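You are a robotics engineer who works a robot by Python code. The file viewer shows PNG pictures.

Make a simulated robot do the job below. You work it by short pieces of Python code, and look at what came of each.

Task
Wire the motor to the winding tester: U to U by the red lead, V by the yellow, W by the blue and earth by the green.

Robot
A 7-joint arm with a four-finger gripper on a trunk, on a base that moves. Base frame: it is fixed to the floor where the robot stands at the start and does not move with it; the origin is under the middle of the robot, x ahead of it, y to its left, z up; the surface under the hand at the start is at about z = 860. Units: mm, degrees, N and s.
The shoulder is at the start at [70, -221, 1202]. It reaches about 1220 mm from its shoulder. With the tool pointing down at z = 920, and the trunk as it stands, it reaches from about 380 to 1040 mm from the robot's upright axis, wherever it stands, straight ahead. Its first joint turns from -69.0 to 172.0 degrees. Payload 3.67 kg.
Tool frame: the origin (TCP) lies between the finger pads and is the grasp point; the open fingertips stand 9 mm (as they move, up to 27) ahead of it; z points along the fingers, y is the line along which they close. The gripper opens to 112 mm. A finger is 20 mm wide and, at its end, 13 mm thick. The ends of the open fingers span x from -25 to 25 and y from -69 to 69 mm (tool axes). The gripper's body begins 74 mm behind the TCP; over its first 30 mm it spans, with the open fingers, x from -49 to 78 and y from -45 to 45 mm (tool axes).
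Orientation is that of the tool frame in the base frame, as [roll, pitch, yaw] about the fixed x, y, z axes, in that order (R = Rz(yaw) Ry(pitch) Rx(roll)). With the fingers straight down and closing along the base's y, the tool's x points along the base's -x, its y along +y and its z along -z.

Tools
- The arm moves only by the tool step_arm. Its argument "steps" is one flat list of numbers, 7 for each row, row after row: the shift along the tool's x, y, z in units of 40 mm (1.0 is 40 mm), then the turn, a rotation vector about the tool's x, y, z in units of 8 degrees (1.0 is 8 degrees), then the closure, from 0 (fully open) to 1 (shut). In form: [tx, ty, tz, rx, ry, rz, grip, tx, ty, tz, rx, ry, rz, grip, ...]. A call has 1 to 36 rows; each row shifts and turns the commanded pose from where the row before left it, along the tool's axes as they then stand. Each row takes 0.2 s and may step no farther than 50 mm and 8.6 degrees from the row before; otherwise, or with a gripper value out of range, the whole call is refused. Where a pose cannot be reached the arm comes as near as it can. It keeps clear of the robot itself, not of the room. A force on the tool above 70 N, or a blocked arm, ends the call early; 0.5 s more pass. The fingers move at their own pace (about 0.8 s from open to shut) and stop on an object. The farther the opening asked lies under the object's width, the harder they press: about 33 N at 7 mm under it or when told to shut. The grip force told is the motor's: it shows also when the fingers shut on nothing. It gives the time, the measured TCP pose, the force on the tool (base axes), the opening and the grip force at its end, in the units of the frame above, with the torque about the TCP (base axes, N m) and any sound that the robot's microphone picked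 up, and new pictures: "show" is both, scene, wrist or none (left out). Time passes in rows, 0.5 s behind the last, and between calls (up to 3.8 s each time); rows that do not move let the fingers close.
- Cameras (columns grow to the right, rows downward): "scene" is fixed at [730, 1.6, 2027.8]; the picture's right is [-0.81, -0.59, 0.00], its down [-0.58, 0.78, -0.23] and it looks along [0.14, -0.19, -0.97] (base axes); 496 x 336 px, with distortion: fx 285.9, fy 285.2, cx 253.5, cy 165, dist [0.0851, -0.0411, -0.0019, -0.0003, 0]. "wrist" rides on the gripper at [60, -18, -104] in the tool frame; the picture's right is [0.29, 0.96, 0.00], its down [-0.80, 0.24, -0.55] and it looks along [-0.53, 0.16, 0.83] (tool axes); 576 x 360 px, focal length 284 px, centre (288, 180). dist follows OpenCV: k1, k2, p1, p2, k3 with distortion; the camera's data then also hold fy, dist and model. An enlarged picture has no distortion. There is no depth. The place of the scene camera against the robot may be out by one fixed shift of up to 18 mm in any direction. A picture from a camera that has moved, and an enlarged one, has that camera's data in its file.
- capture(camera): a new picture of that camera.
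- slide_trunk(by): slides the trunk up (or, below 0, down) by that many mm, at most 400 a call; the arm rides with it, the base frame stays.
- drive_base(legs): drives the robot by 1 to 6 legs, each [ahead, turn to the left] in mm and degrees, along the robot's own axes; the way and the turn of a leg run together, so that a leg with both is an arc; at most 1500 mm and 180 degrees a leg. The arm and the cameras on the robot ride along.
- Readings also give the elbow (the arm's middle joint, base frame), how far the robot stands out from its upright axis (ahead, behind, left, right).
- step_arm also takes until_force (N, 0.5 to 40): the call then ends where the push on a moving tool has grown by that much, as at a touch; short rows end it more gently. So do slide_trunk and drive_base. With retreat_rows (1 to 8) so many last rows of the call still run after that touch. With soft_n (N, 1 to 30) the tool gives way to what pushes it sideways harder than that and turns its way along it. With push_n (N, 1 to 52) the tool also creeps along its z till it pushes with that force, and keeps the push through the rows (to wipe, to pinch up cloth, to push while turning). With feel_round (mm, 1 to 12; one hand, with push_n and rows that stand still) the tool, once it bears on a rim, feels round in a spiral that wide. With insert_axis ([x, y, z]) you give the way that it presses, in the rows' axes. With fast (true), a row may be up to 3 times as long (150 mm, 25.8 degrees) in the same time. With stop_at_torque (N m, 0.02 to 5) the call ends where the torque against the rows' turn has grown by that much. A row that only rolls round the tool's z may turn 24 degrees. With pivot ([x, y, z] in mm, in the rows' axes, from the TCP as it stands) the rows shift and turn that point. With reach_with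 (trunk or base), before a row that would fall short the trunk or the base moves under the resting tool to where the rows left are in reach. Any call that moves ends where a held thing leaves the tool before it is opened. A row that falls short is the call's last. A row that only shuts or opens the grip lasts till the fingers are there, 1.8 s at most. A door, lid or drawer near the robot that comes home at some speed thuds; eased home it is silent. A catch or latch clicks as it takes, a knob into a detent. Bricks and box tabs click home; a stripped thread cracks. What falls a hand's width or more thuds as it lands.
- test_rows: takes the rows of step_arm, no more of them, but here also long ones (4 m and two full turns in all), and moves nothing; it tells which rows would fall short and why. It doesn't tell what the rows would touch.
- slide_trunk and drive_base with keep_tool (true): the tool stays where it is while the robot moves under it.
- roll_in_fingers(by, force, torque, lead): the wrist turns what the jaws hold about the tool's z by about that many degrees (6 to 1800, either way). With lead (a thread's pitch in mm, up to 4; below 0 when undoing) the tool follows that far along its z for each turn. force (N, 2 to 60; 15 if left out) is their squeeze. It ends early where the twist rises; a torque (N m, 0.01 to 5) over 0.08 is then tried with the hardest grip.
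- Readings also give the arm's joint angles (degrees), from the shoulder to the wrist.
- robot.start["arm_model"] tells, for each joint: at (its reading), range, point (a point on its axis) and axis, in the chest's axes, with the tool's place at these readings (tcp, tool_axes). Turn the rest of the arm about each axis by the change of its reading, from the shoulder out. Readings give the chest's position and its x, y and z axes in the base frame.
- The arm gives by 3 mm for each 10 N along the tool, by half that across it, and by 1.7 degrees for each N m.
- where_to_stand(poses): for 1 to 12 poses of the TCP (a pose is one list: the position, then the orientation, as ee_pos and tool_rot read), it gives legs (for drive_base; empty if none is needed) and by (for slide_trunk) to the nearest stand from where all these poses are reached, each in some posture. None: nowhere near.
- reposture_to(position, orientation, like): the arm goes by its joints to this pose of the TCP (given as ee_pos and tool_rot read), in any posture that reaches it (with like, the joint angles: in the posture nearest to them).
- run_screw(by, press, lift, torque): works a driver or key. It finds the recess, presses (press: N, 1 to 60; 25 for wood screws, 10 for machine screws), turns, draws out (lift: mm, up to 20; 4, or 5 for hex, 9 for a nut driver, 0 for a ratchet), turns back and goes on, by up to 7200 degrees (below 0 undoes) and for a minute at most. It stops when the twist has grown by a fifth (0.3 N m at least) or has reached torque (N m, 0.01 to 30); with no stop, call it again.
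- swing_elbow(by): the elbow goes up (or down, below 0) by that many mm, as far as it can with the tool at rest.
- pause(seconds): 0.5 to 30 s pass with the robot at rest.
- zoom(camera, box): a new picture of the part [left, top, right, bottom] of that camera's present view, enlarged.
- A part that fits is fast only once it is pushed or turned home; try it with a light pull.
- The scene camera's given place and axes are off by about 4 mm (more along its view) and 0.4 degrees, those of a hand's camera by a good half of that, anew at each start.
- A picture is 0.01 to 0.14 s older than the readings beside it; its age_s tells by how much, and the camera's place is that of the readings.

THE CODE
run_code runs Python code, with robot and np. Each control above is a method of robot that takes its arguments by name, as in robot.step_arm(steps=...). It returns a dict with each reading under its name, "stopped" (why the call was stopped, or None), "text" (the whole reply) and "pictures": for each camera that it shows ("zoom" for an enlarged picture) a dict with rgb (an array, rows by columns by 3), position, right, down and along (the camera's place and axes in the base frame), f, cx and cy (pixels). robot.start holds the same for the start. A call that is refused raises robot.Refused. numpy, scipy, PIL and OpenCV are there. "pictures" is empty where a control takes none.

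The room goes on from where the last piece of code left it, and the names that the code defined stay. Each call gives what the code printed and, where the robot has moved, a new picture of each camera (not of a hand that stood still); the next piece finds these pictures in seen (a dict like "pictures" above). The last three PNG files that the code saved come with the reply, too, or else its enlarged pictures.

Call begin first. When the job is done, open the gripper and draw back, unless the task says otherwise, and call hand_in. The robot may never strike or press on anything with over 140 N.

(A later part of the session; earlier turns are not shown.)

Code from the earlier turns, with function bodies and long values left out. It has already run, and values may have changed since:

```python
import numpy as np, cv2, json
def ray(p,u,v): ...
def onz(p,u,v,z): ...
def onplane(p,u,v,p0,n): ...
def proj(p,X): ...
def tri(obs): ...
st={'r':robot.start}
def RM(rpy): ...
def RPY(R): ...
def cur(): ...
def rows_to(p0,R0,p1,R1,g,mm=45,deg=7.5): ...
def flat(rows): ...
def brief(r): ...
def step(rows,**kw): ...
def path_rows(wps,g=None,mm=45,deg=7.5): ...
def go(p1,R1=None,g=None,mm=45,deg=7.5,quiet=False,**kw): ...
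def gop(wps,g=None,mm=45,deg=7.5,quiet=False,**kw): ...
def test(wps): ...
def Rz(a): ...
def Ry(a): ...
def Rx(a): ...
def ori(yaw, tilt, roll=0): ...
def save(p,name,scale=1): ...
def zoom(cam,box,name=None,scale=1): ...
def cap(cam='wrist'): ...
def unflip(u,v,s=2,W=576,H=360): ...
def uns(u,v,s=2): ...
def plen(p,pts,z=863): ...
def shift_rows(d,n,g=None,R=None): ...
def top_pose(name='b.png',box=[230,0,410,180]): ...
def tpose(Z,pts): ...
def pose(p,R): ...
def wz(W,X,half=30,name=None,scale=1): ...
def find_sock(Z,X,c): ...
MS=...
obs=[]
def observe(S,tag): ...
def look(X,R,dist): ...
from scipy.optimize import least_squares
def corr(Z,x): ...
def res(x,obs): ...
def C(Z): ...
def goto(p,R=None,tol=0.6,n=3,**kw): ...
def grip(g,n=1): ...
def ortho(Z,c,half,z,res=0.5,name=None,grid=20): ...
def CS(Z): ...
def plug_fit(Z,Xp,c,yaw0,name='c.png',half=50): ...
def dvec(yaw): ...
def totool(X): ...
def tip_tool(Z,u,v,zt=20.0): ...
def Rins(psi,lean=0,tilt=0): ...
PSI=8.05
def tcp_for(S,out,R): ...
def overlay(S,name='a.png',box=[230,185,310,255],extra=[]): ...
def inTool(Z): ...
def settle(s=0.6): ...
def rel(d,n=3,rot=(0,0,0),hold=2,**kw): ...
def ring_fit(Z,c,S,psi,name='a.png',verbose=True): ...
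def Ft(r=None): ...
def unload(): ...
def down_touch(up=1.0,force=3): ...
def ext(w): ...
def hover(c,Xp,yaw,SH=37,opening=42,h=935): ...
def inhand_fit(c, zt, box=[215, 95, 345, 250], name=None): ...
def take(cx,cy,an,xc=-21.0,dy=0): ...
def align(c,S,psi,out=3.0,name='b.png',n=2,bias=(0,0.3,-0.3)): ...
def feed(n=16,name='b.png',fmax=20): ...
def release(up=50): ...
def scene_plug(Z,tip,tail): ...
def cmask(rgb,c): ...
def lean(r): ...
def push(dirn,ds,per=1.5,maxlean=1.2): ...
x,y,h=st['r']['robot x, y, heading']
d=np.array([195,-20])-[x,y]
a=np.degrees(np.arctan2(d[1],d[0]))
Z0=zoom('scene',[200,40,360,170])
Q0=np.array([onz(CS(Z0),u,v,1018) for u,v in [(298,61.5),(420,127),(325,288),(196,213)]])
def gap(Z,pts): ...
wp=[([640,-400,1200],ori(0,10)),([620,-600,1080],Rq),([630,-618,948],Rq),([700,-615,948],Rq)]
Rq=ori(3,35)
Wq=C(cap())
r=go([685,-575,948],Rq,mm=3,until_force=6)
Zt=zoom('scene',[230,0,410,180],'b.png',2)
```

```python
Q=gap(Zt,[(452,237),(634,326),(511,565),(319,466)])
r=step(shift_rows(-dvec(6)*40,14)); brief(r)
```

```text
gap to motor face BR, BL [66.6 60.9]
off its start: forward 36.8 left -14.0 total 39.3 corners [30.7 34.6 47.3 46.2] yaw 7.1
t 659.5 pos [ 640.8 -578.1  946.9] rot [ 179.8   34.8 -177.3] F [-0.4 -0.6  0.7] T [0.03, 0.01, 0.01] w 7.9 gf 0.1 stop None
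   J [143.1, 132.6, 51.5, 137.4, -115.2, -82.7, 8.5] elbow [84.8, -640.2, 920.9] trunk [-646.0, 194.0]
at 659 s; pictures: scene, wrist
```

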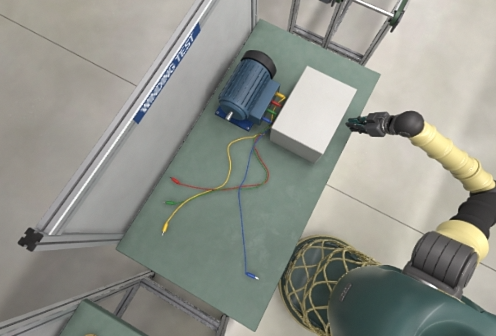

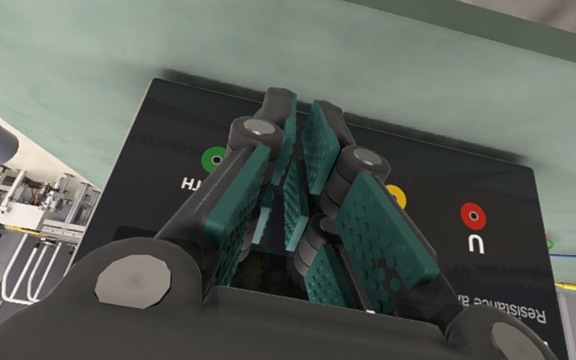

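```python
Rq=ori(0,30)
wp=[([636,-508,950],Rq),([680,-503,950],Rq)]; test(wp)
r=go(*wp[0],mm=10)
r=go(*wp[1],mm=3,until_force=6)
push(10,(8,5,3,3,2),per=1.0,maxlean=1.5)
Zt=zoom('scene',[230,0,410,180],'b.png',2)
```

```text
every row is in reach
t 661.6 pos [ 636.1 -508.4  950.9] rot [-179.9   30.1 -179.8] F [-0.2  0.6 -0.7] T [0.02, 0.0, 0.0] w 7.9 gf 0.0 stop None
   J [144.9, 127.0, 45.1, 143.9, -118.5, -88.1, 23.4] elbow [118.9, -670.2, 943.4] trunk [-646.0, 194.0]
t 664.1 pos [ 658.8 -505.1  948.6] rot [-180.    30.1 -179.7] F [-0.8  0.5 -0.4] T [0.01, 0.01, 0.0] w 7.9 gf 0.1 stop stopped in row 10: the force on the tool changed by as much as was asked; the commanded pose now lies on the row's line, as far along as the tool got
   J [146.9, 123.7, 41.5, 142.3, -119.2, -86.7, 25.8] elbow [137.6, -687.3, 956.4] trunk [-646.0, 194.0]
moved [0.3 1.1 0.8] F [-28.8  -3.3  -5.2] [0.03, 0.52, 0.23] lean [-0.1, -0.07] None []
moved [1.1 3.6 1.2] F [-41.8  -4.2  -6.7] [0.03, 0.67, 0.3] lean [-0.16, -0.08] None []
moved [0.6 5.2 1.4] F [-52.7  -4.6  -5.1] [0.17, 0.74, 0.29] lean [-0.2, -0.08] None []
moved [5.6 7.1 2.5] F [-50.9  -0.6  -7.6] [-0.02, 0.79, 0.44] lean [-0.19, -0.07] None []
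moved [5.7 7.3 2.5] F [-55.5  -2.4  -8.9] [0.03, 0.92, 0.44] lean [-0.21, -0.07] None []
at 671 s; pictures: scene, wrist, b.png
```

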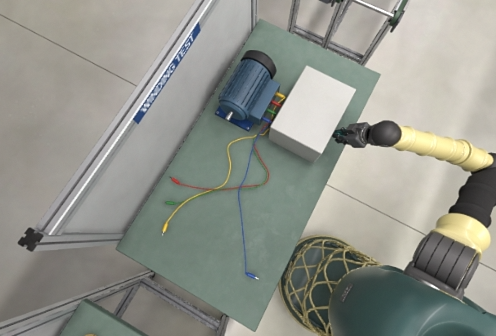

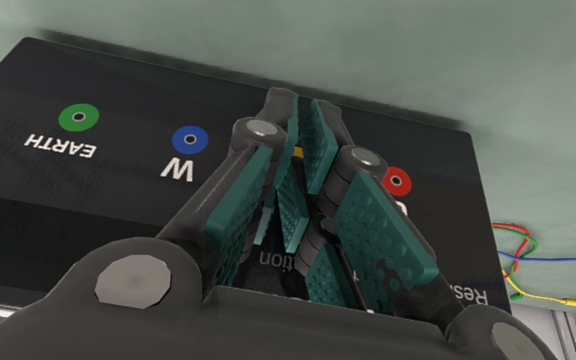

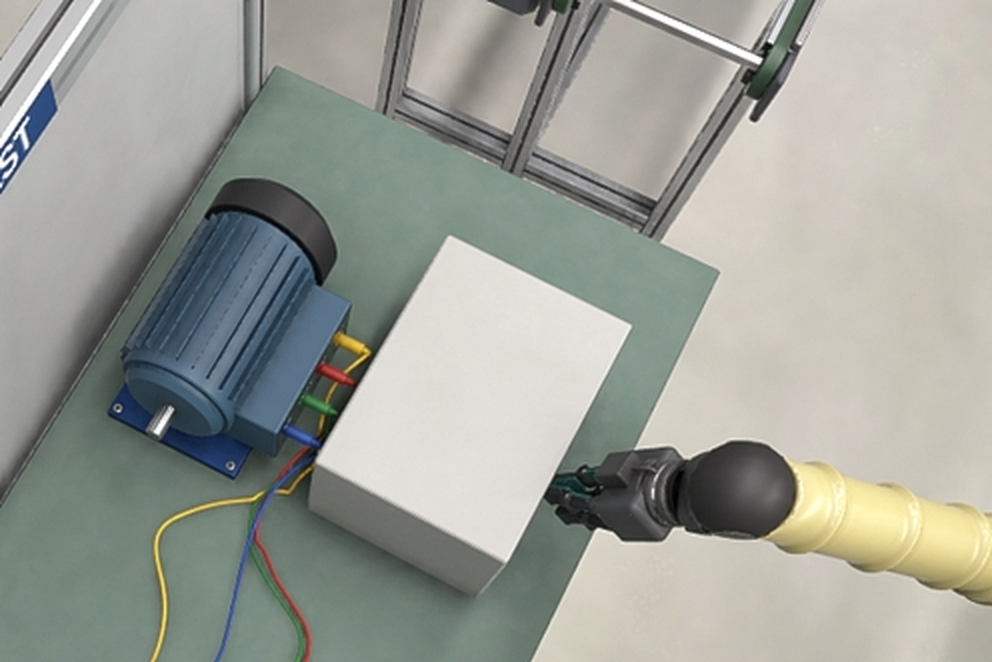

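```python
Q=gap(Zt,[(449,236),(632,325),(504,562),(314,463)])
r=step(shift_rows(-dvec(10)*40,14)); brief(r)
FL=Q[2]; dr=(Q[1]-Q[2])/np.linalg.norm(Q[1]-Q[2])
TS={c:np.r_[(FL+dr*(54+61.6*i)+dvec(187)*4)[:2],917] for i,c in enumerate('rybg')}; print(TS)
obs_m=obs; obs=[]
Xc=(TS['y']+TS['b'])/2
views=[([625,-500,1010],ori(7,10)),([620,-450,960],ori(7,12)),([630,-560,960],ori(7,12))]
test(views)
for i,(p,R) in enumerate(views):
    go(p,R,g=0,mm=20); settle(0.5); observe(TS,i)
```

```text
gap to motor face BR, BL [63.3 55. ]
off its start: forward 32.1 left -13.9 total 35.0 corners [27.4 32.7 40.6 40.6] yaw 6.4
t 674.5 pos [ 638.6 -507.2  947.1] rot [-179.9   30.2 -180. ] F [-0.2 -0.5 -0.5] T [0.01, -0.03, 0.02] w 8.3 gf 0.2 stop None
   J [144.4, 126.2, 44.5, 143.8, -119.0, -87.3, 24.3] elbow [120.8, -674.3, 950.2] trunk [-646.0, 194.0]
{'r': array([ 692.8, -420.4,  917. ]), 'y': array([ 699.6, -481.6,  917. ]), 'b': array([ 706.4, -542.9,  917. ]), 'g': array([ 713.3, -604.1,  917. ])}
every row is in reach
t 675.8 pos [ 624.5 -500.8 1011.6] rot [ 179.8    9.8 -172.9] F [-0.8 -0.8  0.2] T [0.0, 0.01, 0.0] w 111.6 gf 0.1 stop None
   J [144.5, 109.1, 49.7, 138.7, -95.8, -101.1, 27.4] elbow [201.3, -738.6, 1064.8] trunk [-646.0, 194.0]
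   r [270.7 187.6] [271.7 185.7] [ 63.2 103.7]
   y [266.1 184.4] [267.  182.2] [ 69.4 109.7]
   b [260.7 187.2] [262. 185.] [ 71.9 118.5]
t 677.5 pos [ 621.9 -450.7  960.4] rot [-179.9   12.  -173. ] F [ 0.8 -0.2  0.4] T [-0.01, 0.0, -0.01] w 111.6 gf 0.0 stop None
   J [141.4, 107.5, 42.4, 143.9, -103.2, -92.6, 34.2] elbow [201.8, -744.9, 1079.7] trunk [-646.0, 194.0]
   r [245.3 192.5] [246.3 190.1] [ 97.4 125.8]
   y [236.  193.6] [237.2 190.9] [103.2 142.8]
t 679.6 pos [ 628.  -559.5  957.6] rot [ 180.    12.  -172.9] F [-1.1 -0.6 -0.5] T [-0.01, -0.01, 0.0] w 111.6 gf 0.0 stop None
   J [139.2, 115.9, 51.0, 134.3, -103.0, -96.8, 16.5] elbow [150.6, -722.8, 1029.2] trunk [-646.0, 194.0]
   y [273.2 204.7] [274.6 202.5] [ 89.9 126.3]
   b [262.6 206.4] [264.2 204.4] [100.5 126.3]
   g [250.9 208.9] [252.5 206.5] [101.9 141.7]
at 680 s; pictures: scene, wrist, 682_zoom.png, 683_zoom.png, 684_zoom.png
```

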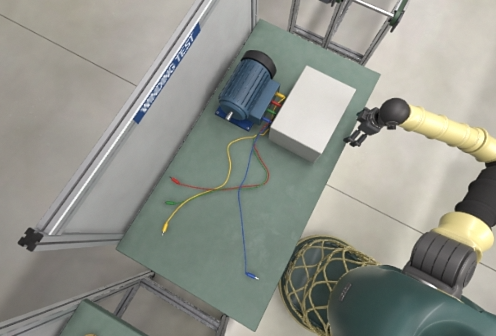

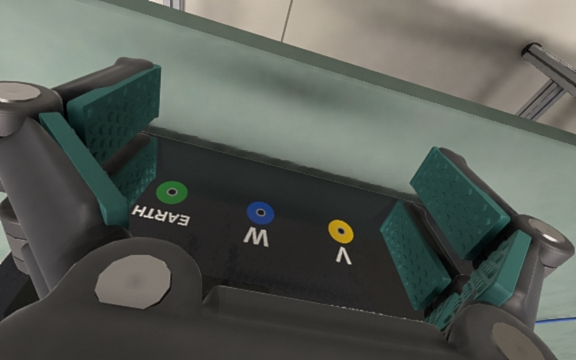

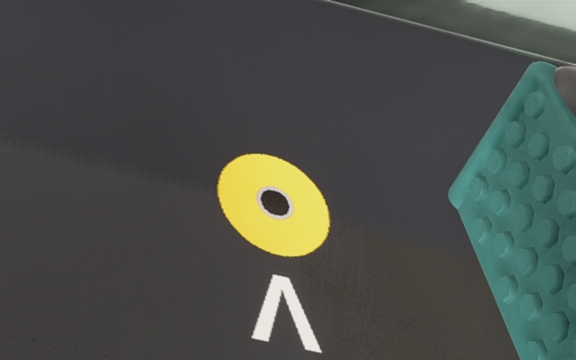

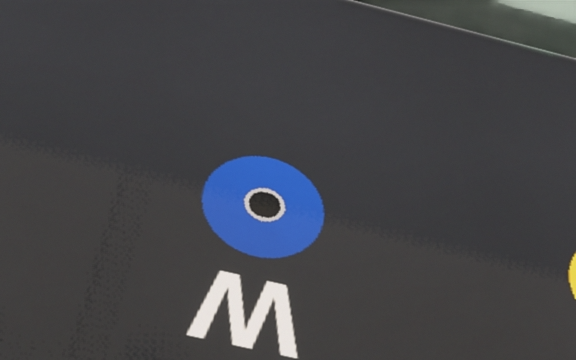

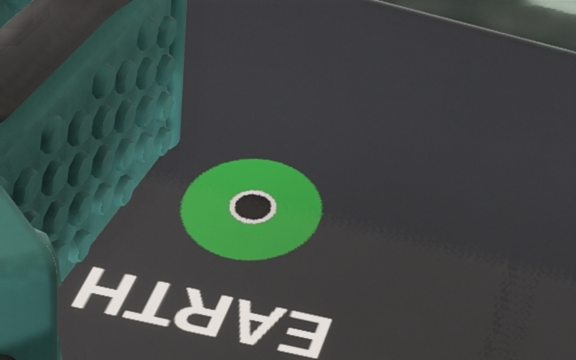

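```python
def ts_res(x):
    out=[]
    for o in obs:
        Y=C(o['Z']); X=x[:3]+dvec(x[3]-90)*x[4]*'rybg'.index(o['c']); d=(X-Y['position'])@Y['along']; out+=list((proj(Y,X)-o['uv'])*d/Y['f'])
    return np.array(out)
s=least_squares(ts_res,np.r_[TS['r'],6.4,61.6]); print(s.x,s.fun.std())
PSI2=s.x[3]
for i,c in enumerate('rybg'): TS[c]=s.x[:3]+dvec(PSI2-90)*s.x[4]*i
r=go([620,-540,1130],ori(7,5),mm=25)
r=robot.swing_elbow(by=300); st['r']=r; brief(r)
wp=[([800,-480,1180],ori(7,-10)),([915,-470,1140],ori(7,-20))]; test(wp); r=gop(wp)
W=C(cap()); Z=wz(W,[945,-455,922],70,'a.png',2)
```

```text
[ 687.8 -430.2  924.4    7.    59.6] 0.4873597398798092
t 681.8 pos [ 620.8 -537.9 1134.1] rot [-179.9    5.1 -173.1] F [0.5 1.  0.2] T [0.01, 0.0, -0.01] w 111.6 gf 0.1 stop None
   J [142.5, 101.8, 65.7, 131.5, -80.9, -112.4, 27.2] elbow [230.1, -753.8, 1132.7] trunk [-646.0, 194.0]
t 687.0 pos [ 621.3 -538.2 1133.7] rot [-180.     5.1 -173.1] F [-0.3  0.1  0.3] T [-0.04, 0.02, 0.04] w 111.6 gf 0.1 stop None
   J [105.7, 101.9, 94.1, 132.5, -81.2, -102.0, 25.0] elbow [197.4, -755.0, 1214.5] trunk [-646.0, 194.0]
every row is in reach
t 689.1 pos [ 916.6 -472.7 1139.8] rot [ 179.6  -20.5 -173.3] F [-0.1  0.2  0.3] T [-0.02, 0.0, 0.0] w 111.6 gf 0.0 stop None
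   J [118.5, 56.3, 62.8, 87.1, -67.0, -107.0, 21.5] elbow [548.2, -650.9, 1353.7] trunk [-668.0, 172.0]
at 689 s; pictures: scene, wrist, a.png
```

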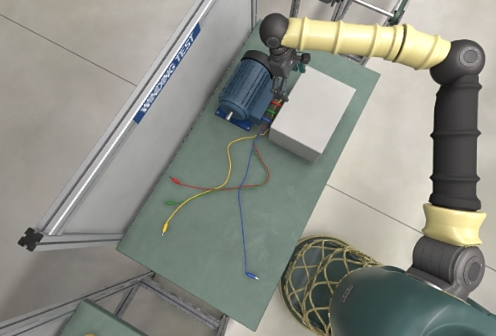

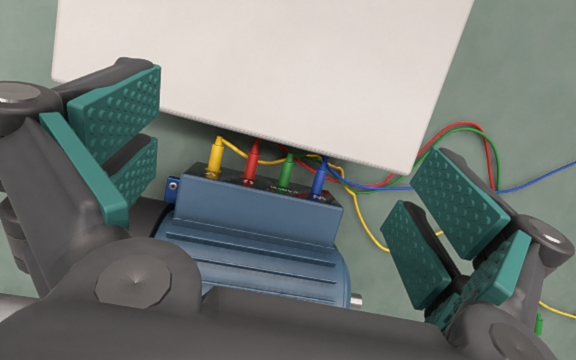

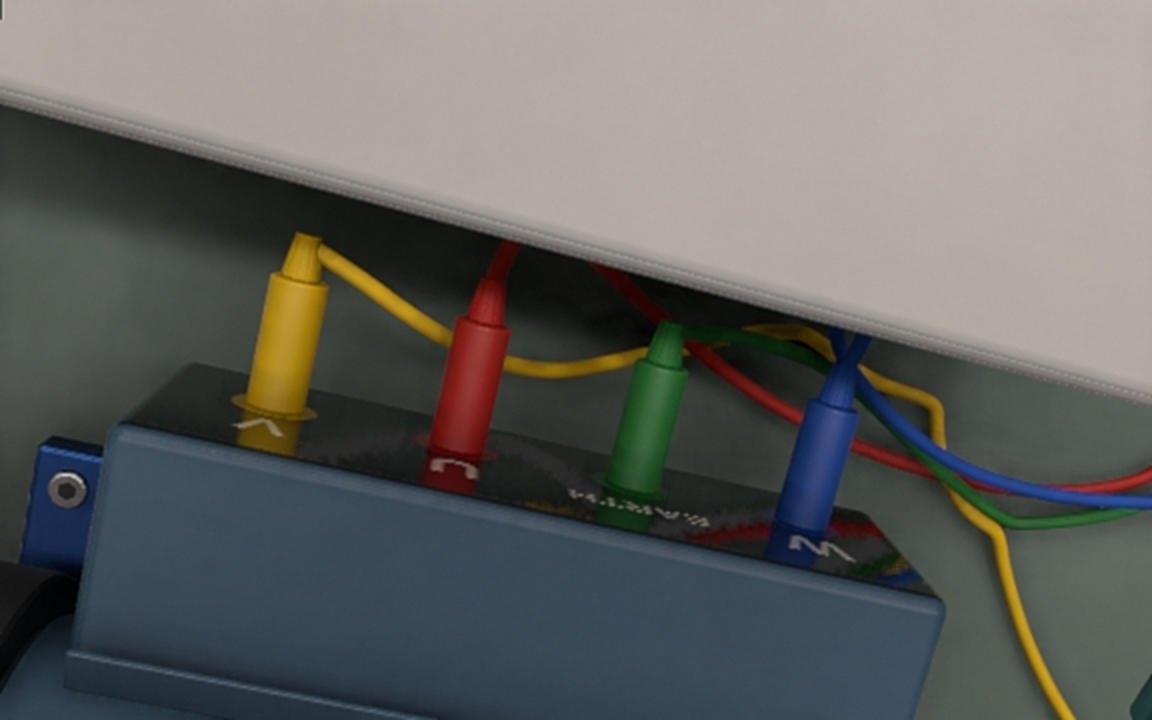

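```python
Ri=Rins(PSI2,0); a2=dvec(PSI2)
p1=TS['y']-a2*65+[0,0,21.5]
wp=[([760,-480,1170],ori(7,-5)),([625,-495,1100],Ri),(p1,Ri)]; test(wp)
r=gop(wp,g=0.88,mm=25)
r=go(TS['y']-a2*31+[0,0,21.5],Ri,mm=2,until_force=4); settle(0.5)
print('out',(TS['y']-cur()[0])@a2,'dz',cur()[0][2]-TS['y'][2])
Zs=zoom('scene',[295,105,375,165],'b.png',2)
```

```text
every row is in reach
t 693.6 pos [ 627.7 -499.3  941.7] rot [-179.7    0.6 -172.4] F [0.5 0.8 0.2] T [0.01, 0.0, 0.0] w 13.2 gf 0.0 stop None
   J [128.3, 101.6, 48.0, 135.2, -98.6, -91.9, 29.0] elbow [220.2, -756.1, 1148.8] trunk [-659.0, 181.0]
t 697.8 pos [ 668.8 -492.   946. ] rot [ 180.    -0.2 -172.9] F [1.1 0.2 0.1] T [-0.03, 0.04, -0.01] w 13.2 gf 0.0 stop None
   J [128.5, 94.5, 46.3, 131.1, -95.5, -88.1, 31.1] elbow [268.2, -763.6, 1186.7] trunk [-666.0, 174.0]
out 26.511602201564596 dz 21.574724192889107
at 698 s; pictures: scene, wrist, b.png
```

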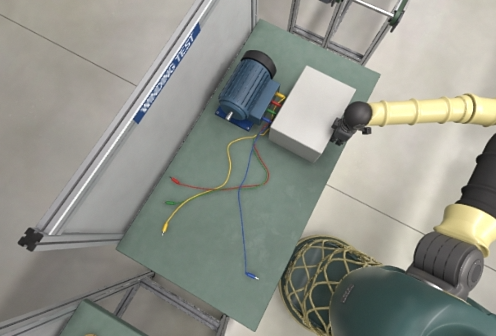

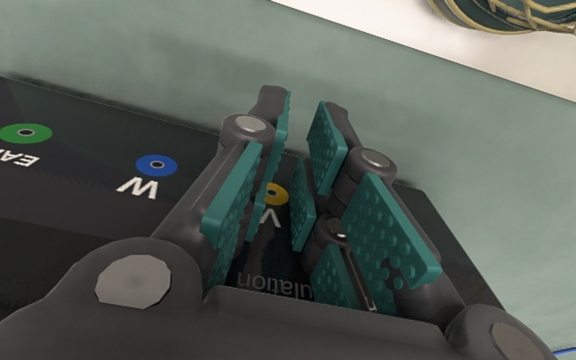

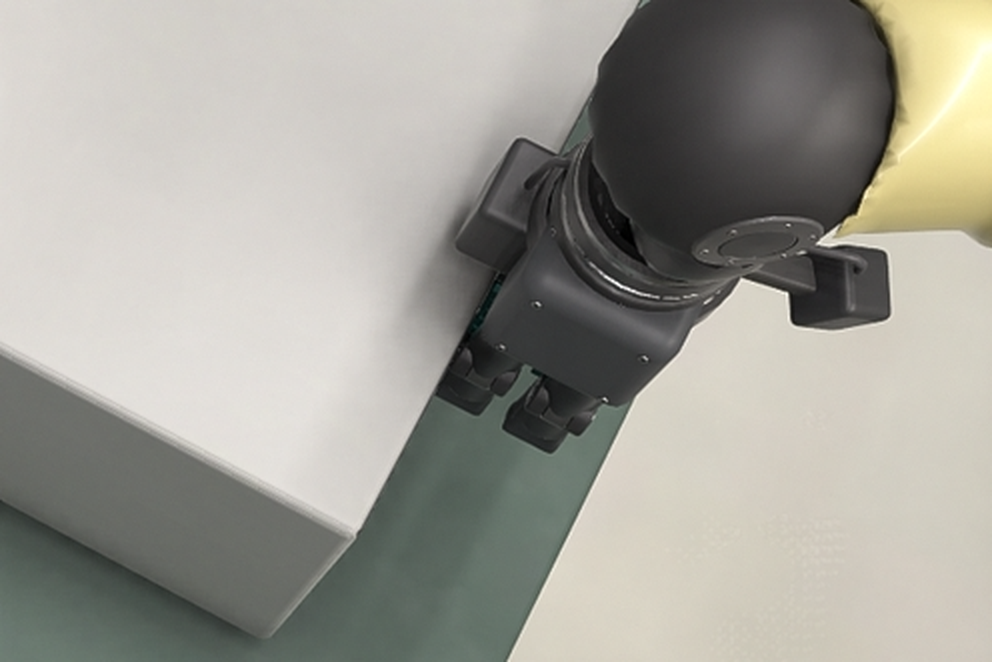

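```python
r=rel([35,0,0],5); r=rel([0,0,-100],4)
r=robot.slide_trunk(by=130); st['r']=r; brief(r)
Zs=zoom('scene',[140,130,330,310],'b.png',2)
```

```text
t 703.3 pos [ 632.7 -496.5 1173.6] rot [ 180.    -0.2 -172.9] F [-0.7 -0.4  0.2] T [-0.01, 0.01, -0.06] w 13.2 gf 0.1 stop None
   J [136.3, 98.8, 56.2, 134.4, -85.9, -103.4, 31.4] elbow [243.4, -758.7, 1282.4] trunk [-781.0, 59.0]
at 703 s; pictures: scene, wrist, b.png
```

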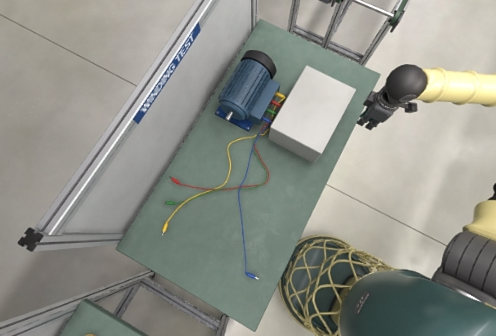

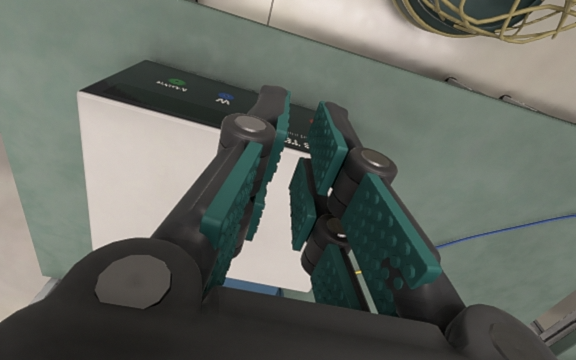

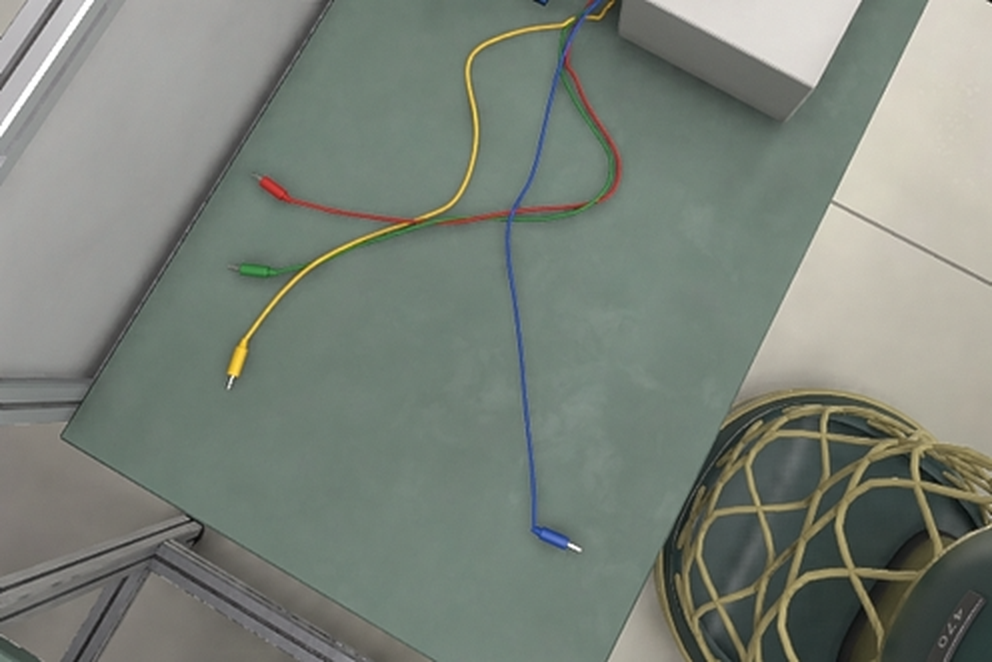

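```python
Xp,yaw=scene_plug(Zs,(581,549),(534,531)); yaw%=360; print(Xp,yaw)
wp=[([720,-300,1180],ori(30,0)),([740,-50,1100],ori(110,0)),([Xp[0]+35,Xp[1],1000],ori(yaw,0))]
test(wp); r=gop(wp,g=0.4)
Xp,yaw=hover('b',Xp,yaw,opening=56)
cx_,cy_,an_,Zi=inhand_fit('b',cur()[0][2]-866.5,box=[200,50,400,230],name='a.png')
```

```text
[635.4 138.5 866.5] 196.43837646888835
every row is in reach
t 709.5 pos [ 672.2  138.4 1001.7] rot [179.8   0.2  16.2] F [0.3 0.2 0.3] T [0.03, -0.02, 0.03] w 67.3 gf 0.0 stop None
   J [101.7, 9.3, 66.3, 119.3, -90.0, -65.7, -88.3] elbow [774.4, -287.8, 1421.9] trunk [-781.0, 59.0]
plug centre [631.1 142.4] yaw -166.4 ext 18.4 -19.2 w 13.2
in tool: centre x -20.9 y -0.4 angle 0.3 width 13.1  xmin -39.8
at 713 s; pictures: scene, wrist, c.png, a.png
```

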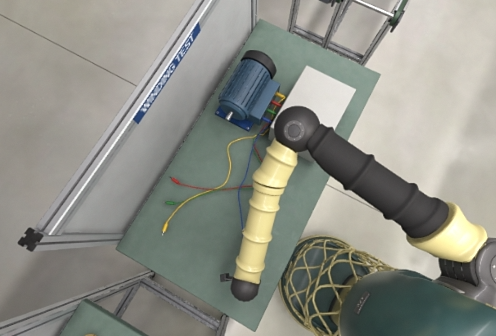

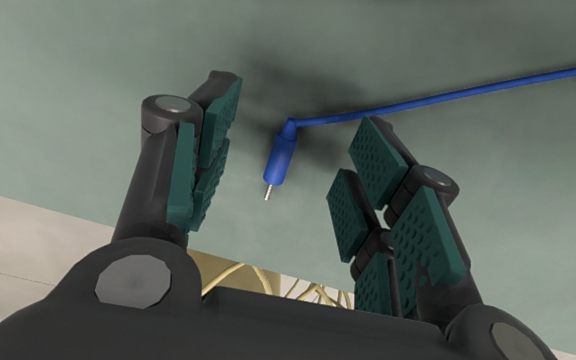

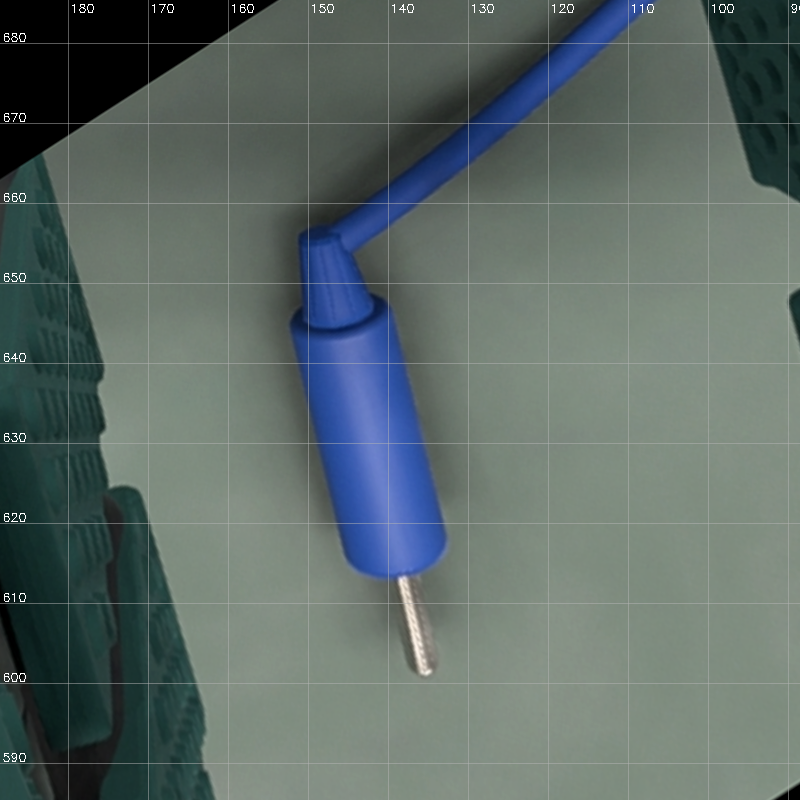

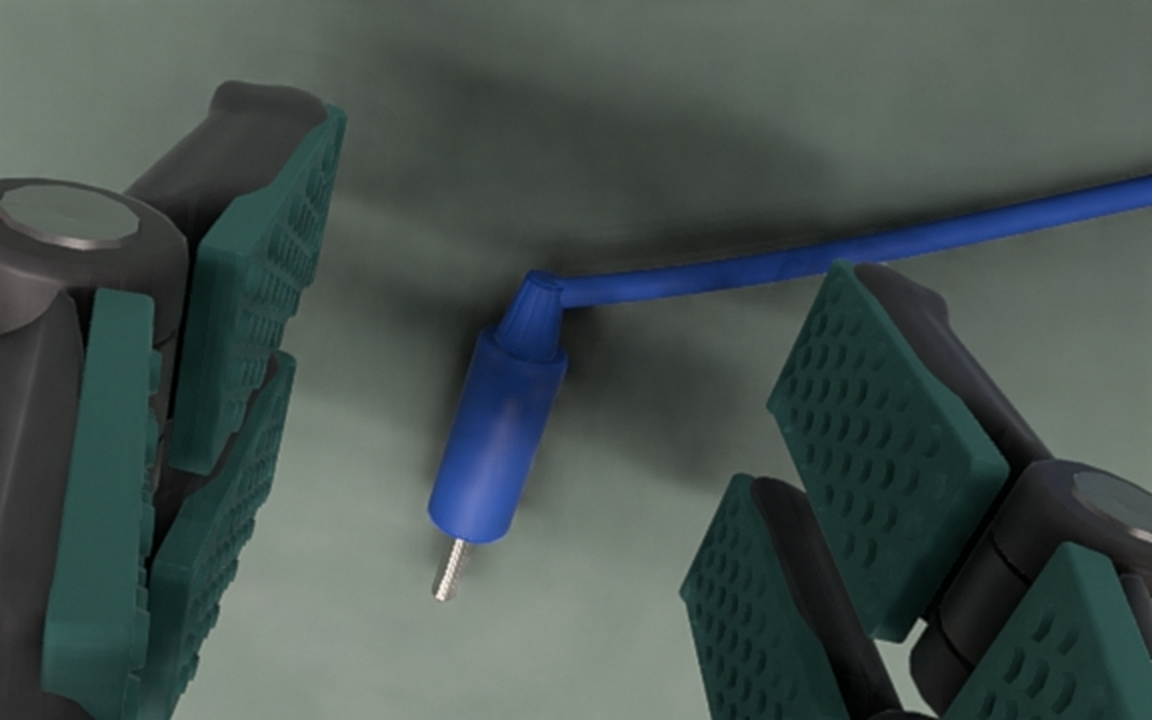

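```python
def regrasp(cx,cy,an,newyaw,shift,c):
    grip(0.76)
    r=rel([cx-12,cy,0],4,rot=(0,0,an),hold=0); w=st['r']['grip_width']
    down_touch(up=ext(13)-ext(w)+0.3); r=grip(1.0); r=rel([0,0,-12],3); settle(0.5)
    p,R=cur(); tail=p+R@np.array([37.7,0,0]); R2=ori(newyaw,0)
    p2=tail+np.array(shift,float)-R2@np.array([37.7,0,0])
    r=go(p2,R2,mm=8,deg=5)
    r=rel([0,0,8],3,hold=0); r=rel([0,0,7],7,hold=0,until_force=2.5); print('set down',r['ee_pos'],r['stopped'] is not None)
    r=grip(0.76); r=rel([0,0,-40],4); settle(0.5); p,R=cur()
    X=p+R@np.array([12,0,0]); X[2]=866.5
    return X
Xp=regrasp(cx_,cy_,an_,128,[-5,8,0],'b')
Xp,yaw=hover('b',Xp,128,opening=42)
cx_,cy_,an_,Zi=inhand_fit('b',cur()[0][2]-866.5,box=[200,50,400,230],name='a.png')
```

```text
t 713.3 pos [651.8 146.  909.1] rot [-179.6   -0.1   13.8] F [ 0.4 -0.1  0.2] T [0.01, 0.0, 0.01] w 27.3 gf 0.2 stop None
   J [94.5, 6.1, 60.7, 117.3, -100.0, -62.0, -81.0] elbow [782.4, -258.8, 1358.7] trunk [-781.0, 59.0]
touch at [620.2, 141.5, 887.3] True
t 719.3 pos [620.3 139.5 888.1] rot [-179.7    0.    13.5] F [ 0.1  0.  -0.6] T [0.02, 0.0, 0.02] w 12.8 gf 33.0 stop None
   J [92.4, 5.1, 58.9, 119.4, -104.1, -61.8, -76.1] elbow [784.2, -251.2, 1342.0] trunk [-788.0, 52.0]
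t 724.2 pos [627.2 186.2 900.3] rot [180.    0.2 -52. ] F [ 0.4 -0.6 -0.2] T [-0.01, -0.01, 0.06] w 12.8 gf 32.6 stop None
   J [87.3, 3.6, 65.7, 114.8, -103.2, -69.0, -13.5] elbow [783.7, -236.2, 1301.1] trunk [-788.0, 52.0]
set down [627.7, 185.2, 887.6] True
t 727.6 pos [628.  185.1 887.5] rot [180.    0.1 -51.9] F [ 0.6 -0.5 -0.4] T [0.01, 0.02, -0.01] w 26.4 gf 0.0 stop None
   J [86.8, 3.3, 64.6, 114.1, -104.0, -68.1, -13.4] elbow [782.0, -230.4, 1294.8] trunk [-788.0, 52.0]
plug centre [634.2 175. ] yaw 126.3 ext 18.4 -19.1 w 13.1
in tool: centre x -21.9 y -1.0 angle 0.0 width 13.0  xmin -40.5
at 733 s; pictures: scene, wrist, c.png, a.png
```

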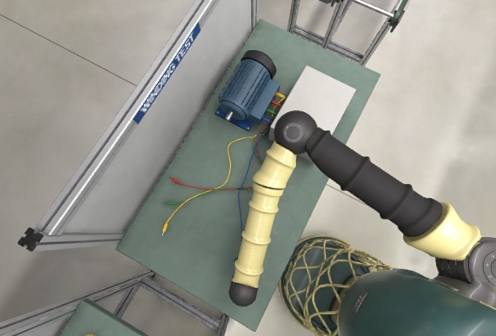

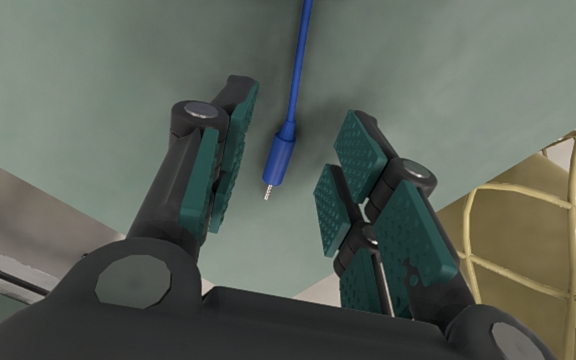

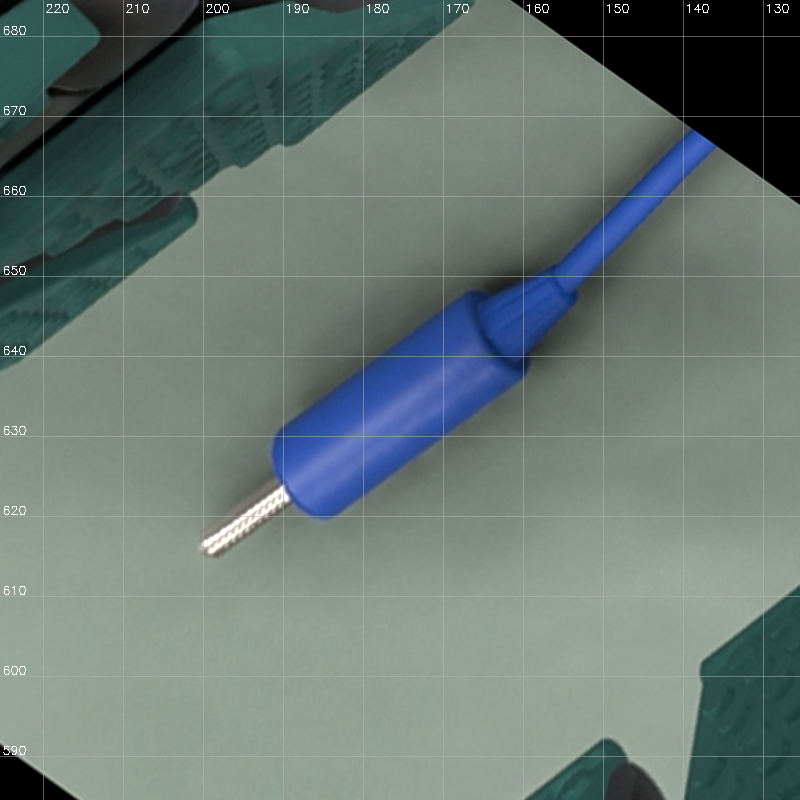

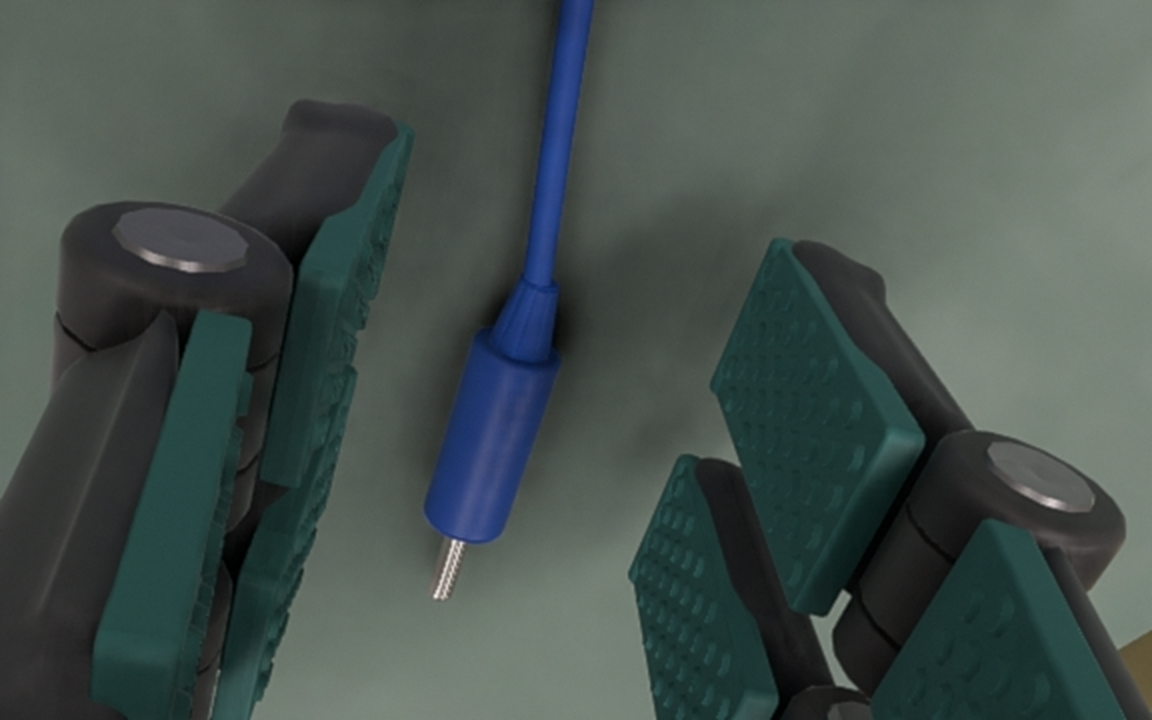

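```python
Zh=take(cx_,cy_,an_)
Ri=Rins(PSI2,0); TT=np.array([-53,0,21.5]); pre=tcp_for(TS['b'],12,Ri)
wp=[([670,60,1010],ori(100,0)),([690,-100,1030],ori(40,0)),([650,-250,1010],Ri),([605,-340,990],Ri),([610,-480,975],Ri),(pre-a2*10+[0,0,6],Ri)]
test(wp)
```

```text
touch at [648.6, 157.4, 887.8] True
t 738.6 pos [648.2 157.3 889. ] rot [179.8   0.3 -53.7] F [-0.8 -0.4  0.7] T [-0.03, 0.0, 0.0] w 12.7 gf 32.5 stop None
   J [90.3, 6.3, 63.6, 115.9, -101.7, -66.1, -14.0] elbow [786.3, -260.8, 1309.8] trunk [-772.0, 68.0]
t 740.3 pos [647.8 157.3 919.4] rot [179.8   0.2 -53.7] F [-0.1  0.7  0.3] T [0.01, -0.01, 0.03] w 12.7 gf 32.9 stop None
   J [92.3, 6.9, 65.3, 117.3, -99.4, -67.2, -14.1] elbow [782.0, -262.4, 1330.1] trunk [-772.0, 68.0]
would fall short: row 4, 6 (row 4: joint 4 at its end (1 is at the shoulder); short by 32.0 mm and 0.0 degrees; no clear posture reaches the last pose from here; with reach_with the robot looks for a place from which the rows are in reach)
at 740 s; pictures: scene, wrist, a.png
```

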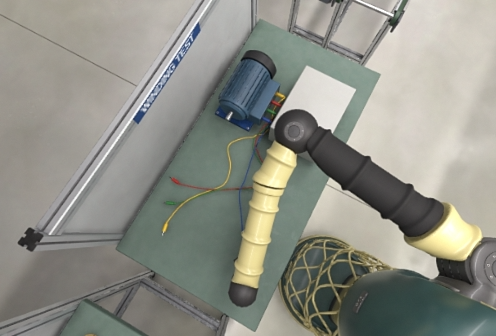

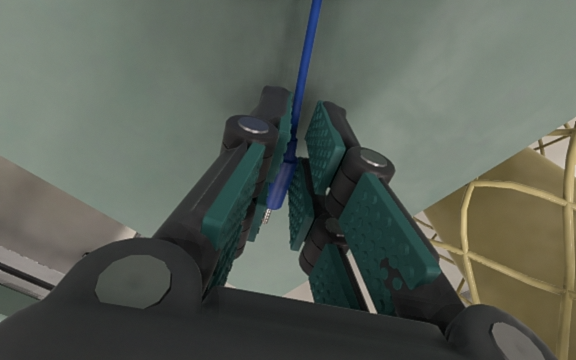

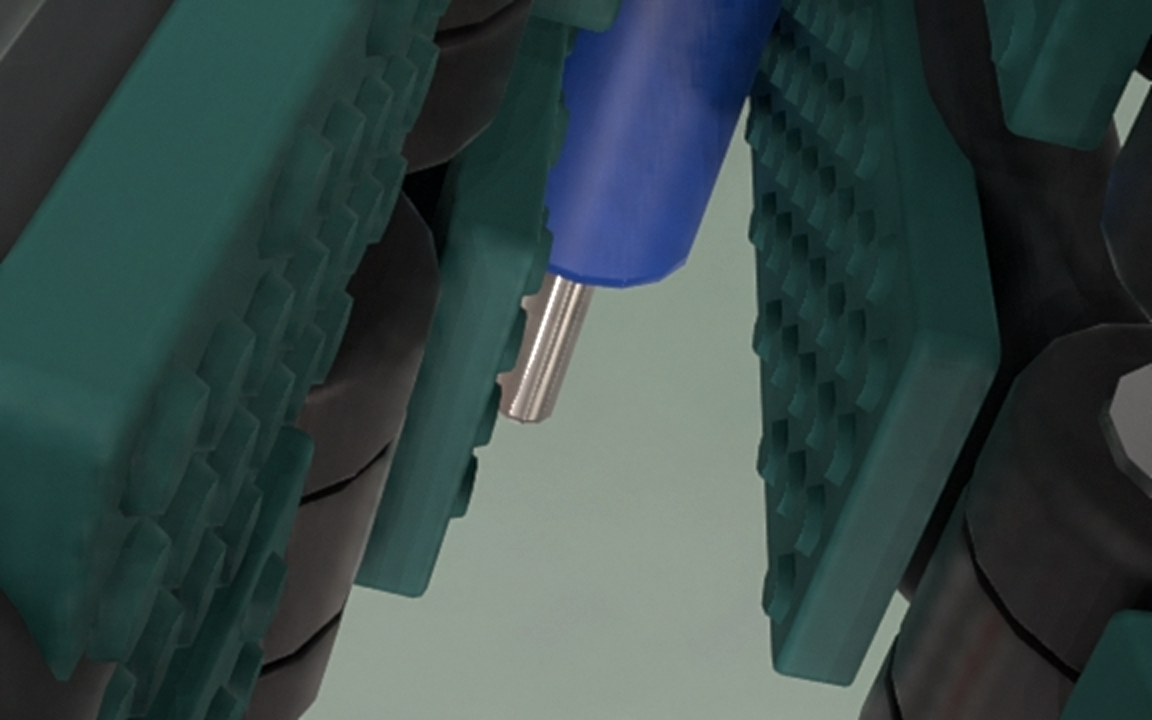

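```python
TT=onz(inTool(Zh),*uns(527,415),21.6); print(TT)
r=go([670,90,990],ori(115,0),mm=12,deg=5)
r=robot.drive_base(legs=[[-90,0]],keep_tool=True); st['r']=r; brief(r); print(r['robot x, y, heading'])
pre=tcp_for(TS['b'],14,Ri)
wp=[([690,-100,1030],ori(40,0)),([650,-250,1010],Ri),([600,-340,990],Ri),([605,-480,975],Ri),(pre-a2*10+[0,0,6],Ri)]
test(wp)
```

```text
[-51.8   0.   21.6]
t 742.6 pos [668.4  90.7 989. ] rot [-179.9   -0.2  -65.3] F [ 0.2  0.3 -0.6] T [-0.04, 0.03, -0.03] w 12.7 gf 32.5 stop None
   J [98.3, 16.0, 67.8, 123.9, -94.5, -69.3, -7.2] elbow [770.2, -348.6, 1385.3] trunk [-781.0, 59.0]
t 745.2 pos [668.9  89.7 989.1] rot [-179.9   -0.2  -65.3] F [0.1 0.6 1. ] T [0.0, -0.01, 0.0] w 12.7 gf 32.8 stop None
   J [98.0, 17.4, 68.2, 114.0, -90.9, -69.4, -19.1] elbow [675.2, -358.5, 1383.8] trunk [-772.0, 68.0]
[101.8, -19.6, 0.7]
would fall short: row 5 (row 5: the arm is stretched; short by 1484.0 mm and 0.0 degrees; no clear posture reaches the last pose from here; with reach_with the robot looks for a place from which the rows are in reach)
at 745 s; pictures: scene, wrist
```

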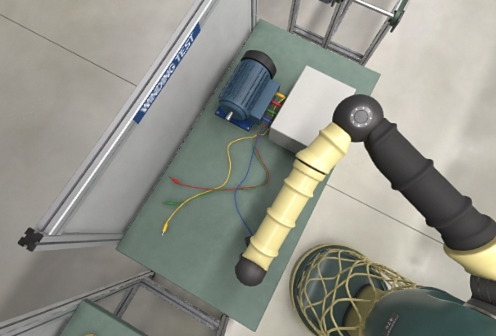

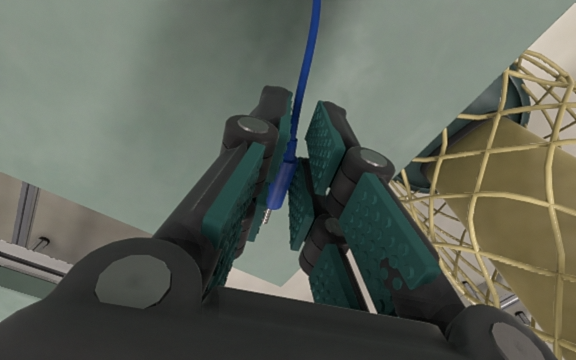

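```python
def tcp_for(S,out,R): return S+R[:,0]*out-R@TT
pre=tcp_for(TS['b'],16,Ri); print(pre)
wp=[([690,-100,1030],ori(40,0)),([650,-250,1010],Ri),([600,-340,990],Ri),([605,-480,975],Ri),(pre-a2*10+[0,0,6],Ri)]
t=test(wp)
assert 'every row' in t['text']
r=gop(wp[:3],mm=15,deg=5)
Zs=zoom('scene',[200,80,380,240],'a.png',2)
r=gop(wp[3:],mm=8,until_force=5); settle(0.5)
r=go(pre,Ri,mm=4,until_force=6)
align('b',TS['b'],PSI2)
```

```text
[ 635.1 -556.9  946. ]
every row is in reach
t 752.2 pos [ 601.4 -340.9  989.2] rot [-180.    -0.1 -173. ] F [1.2 0.1 0.4] T [0.01, -0.05, 0.04] w 12.7 gf 32.6 stop None
   J [106.8, 72.6, 54.2, 134.4, -100.3, -72.6, 55.1] elbow [357.0, -725.3, 1360.0] trunk [-780.0, 60.0]
t 761.7 pos [ 627.4 -559.1  954.1] rot [-179.9    0.1 -173. ] F [ 0.  -0.4 -0.9] T [-0.02, -0.01, -0.01] w 12.7 gf 32.5 stop None
   J [111.0, 89.7, 50.0, 118.5, -99.4, -73.3, 23.5] elbow [217.1, -760.6, 1319.5] trunk [-780.0, 60.0]
t 763.4 pos [ 634.1 -554.5  944.1] rot [-179.9    0.1 -173. ] F [ 0.6 -0.2 -0.9] T [0.02, 0.0, -0.01] w 12.7 gf 32.5 stop None
   J [110.4, 88.1, 49.3, 117.5, -99.2, -71.6, 24.1] elbow [226.2, -755.8, 1323.6] trunk [-780.0, 60.0]
ring n 51 mad 0.01 socket-tip [-23.6  -2.4   4. ] by map [-16.5  -2.6  -1.7]
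ring n 45 mad 0.014 socket-tip [-3.  -1.1  0.4] by map [ 2.9 -0.2 -5. ]
ring n 46 mad 0.014 socket-tip [-2.9 -0.1 -0.5] by map [ 2.9  0.8 -5.8]
at 767 s; pictures: scene, wrist, a.png, b.png
```

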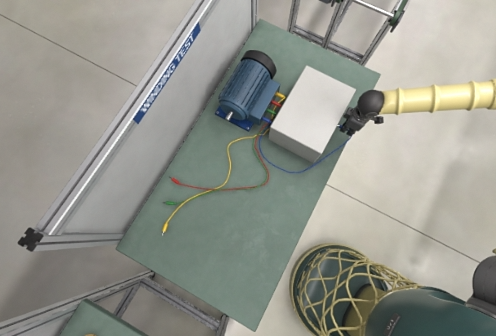

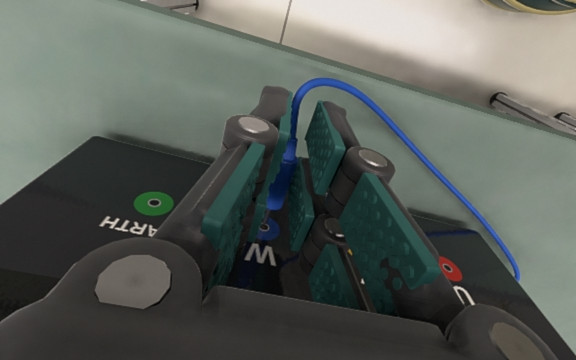

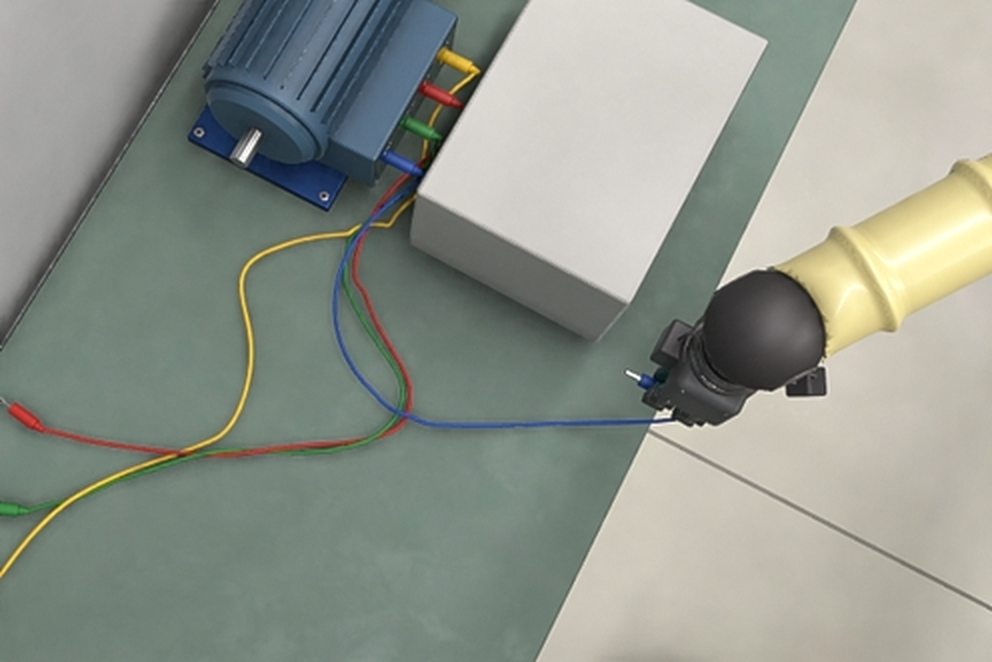

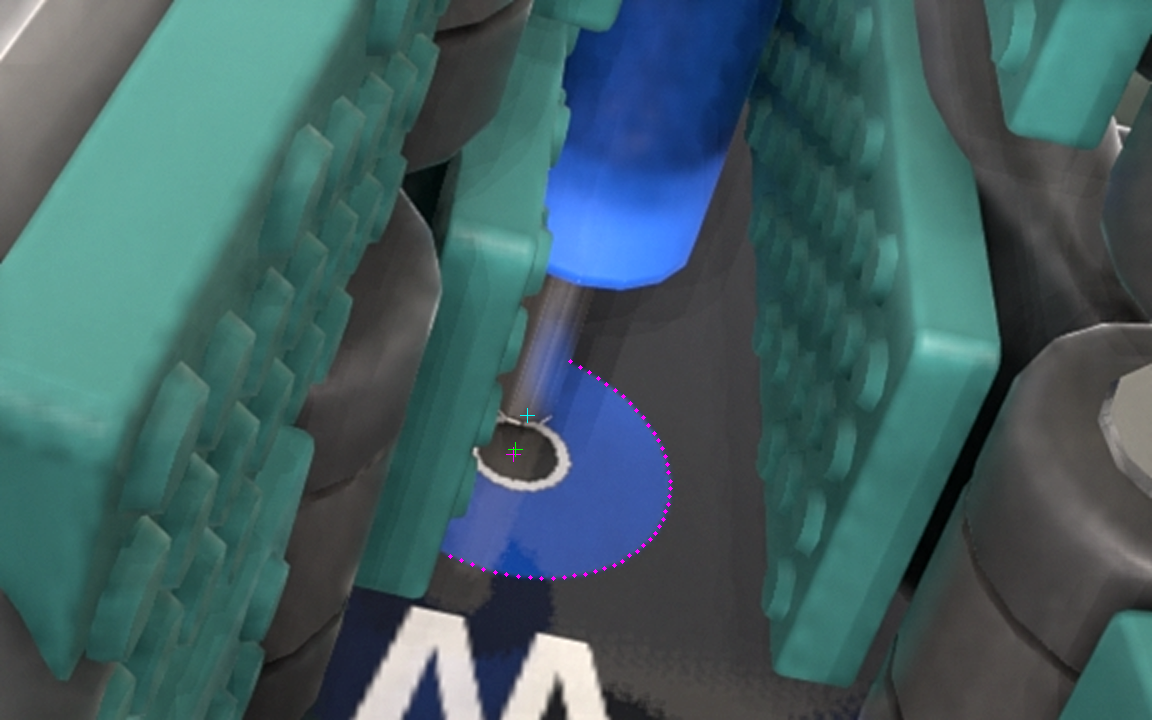

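```python
rel([0,0.1,-0.6],1,hold=0); settle(0.5); p,R=cur(); Sb=p+R@(TT+[-2.9,0,0]); print(Sb,TS['b'])
ok=feed(fmax=17); print(ok)
```

```text
[ 708.2 -548.6  918.6] [ 702.4 -548.6  924.4]
2 F tool [ 6.1  0.7 -1.2] [0.02, 0.13, 0.06] None []
4 F tool [11.  -0.6 -1.5] [-0.01, 0.2, -0.03] None []
False
at 770 s; pictures: scene, wrist, b.png
```

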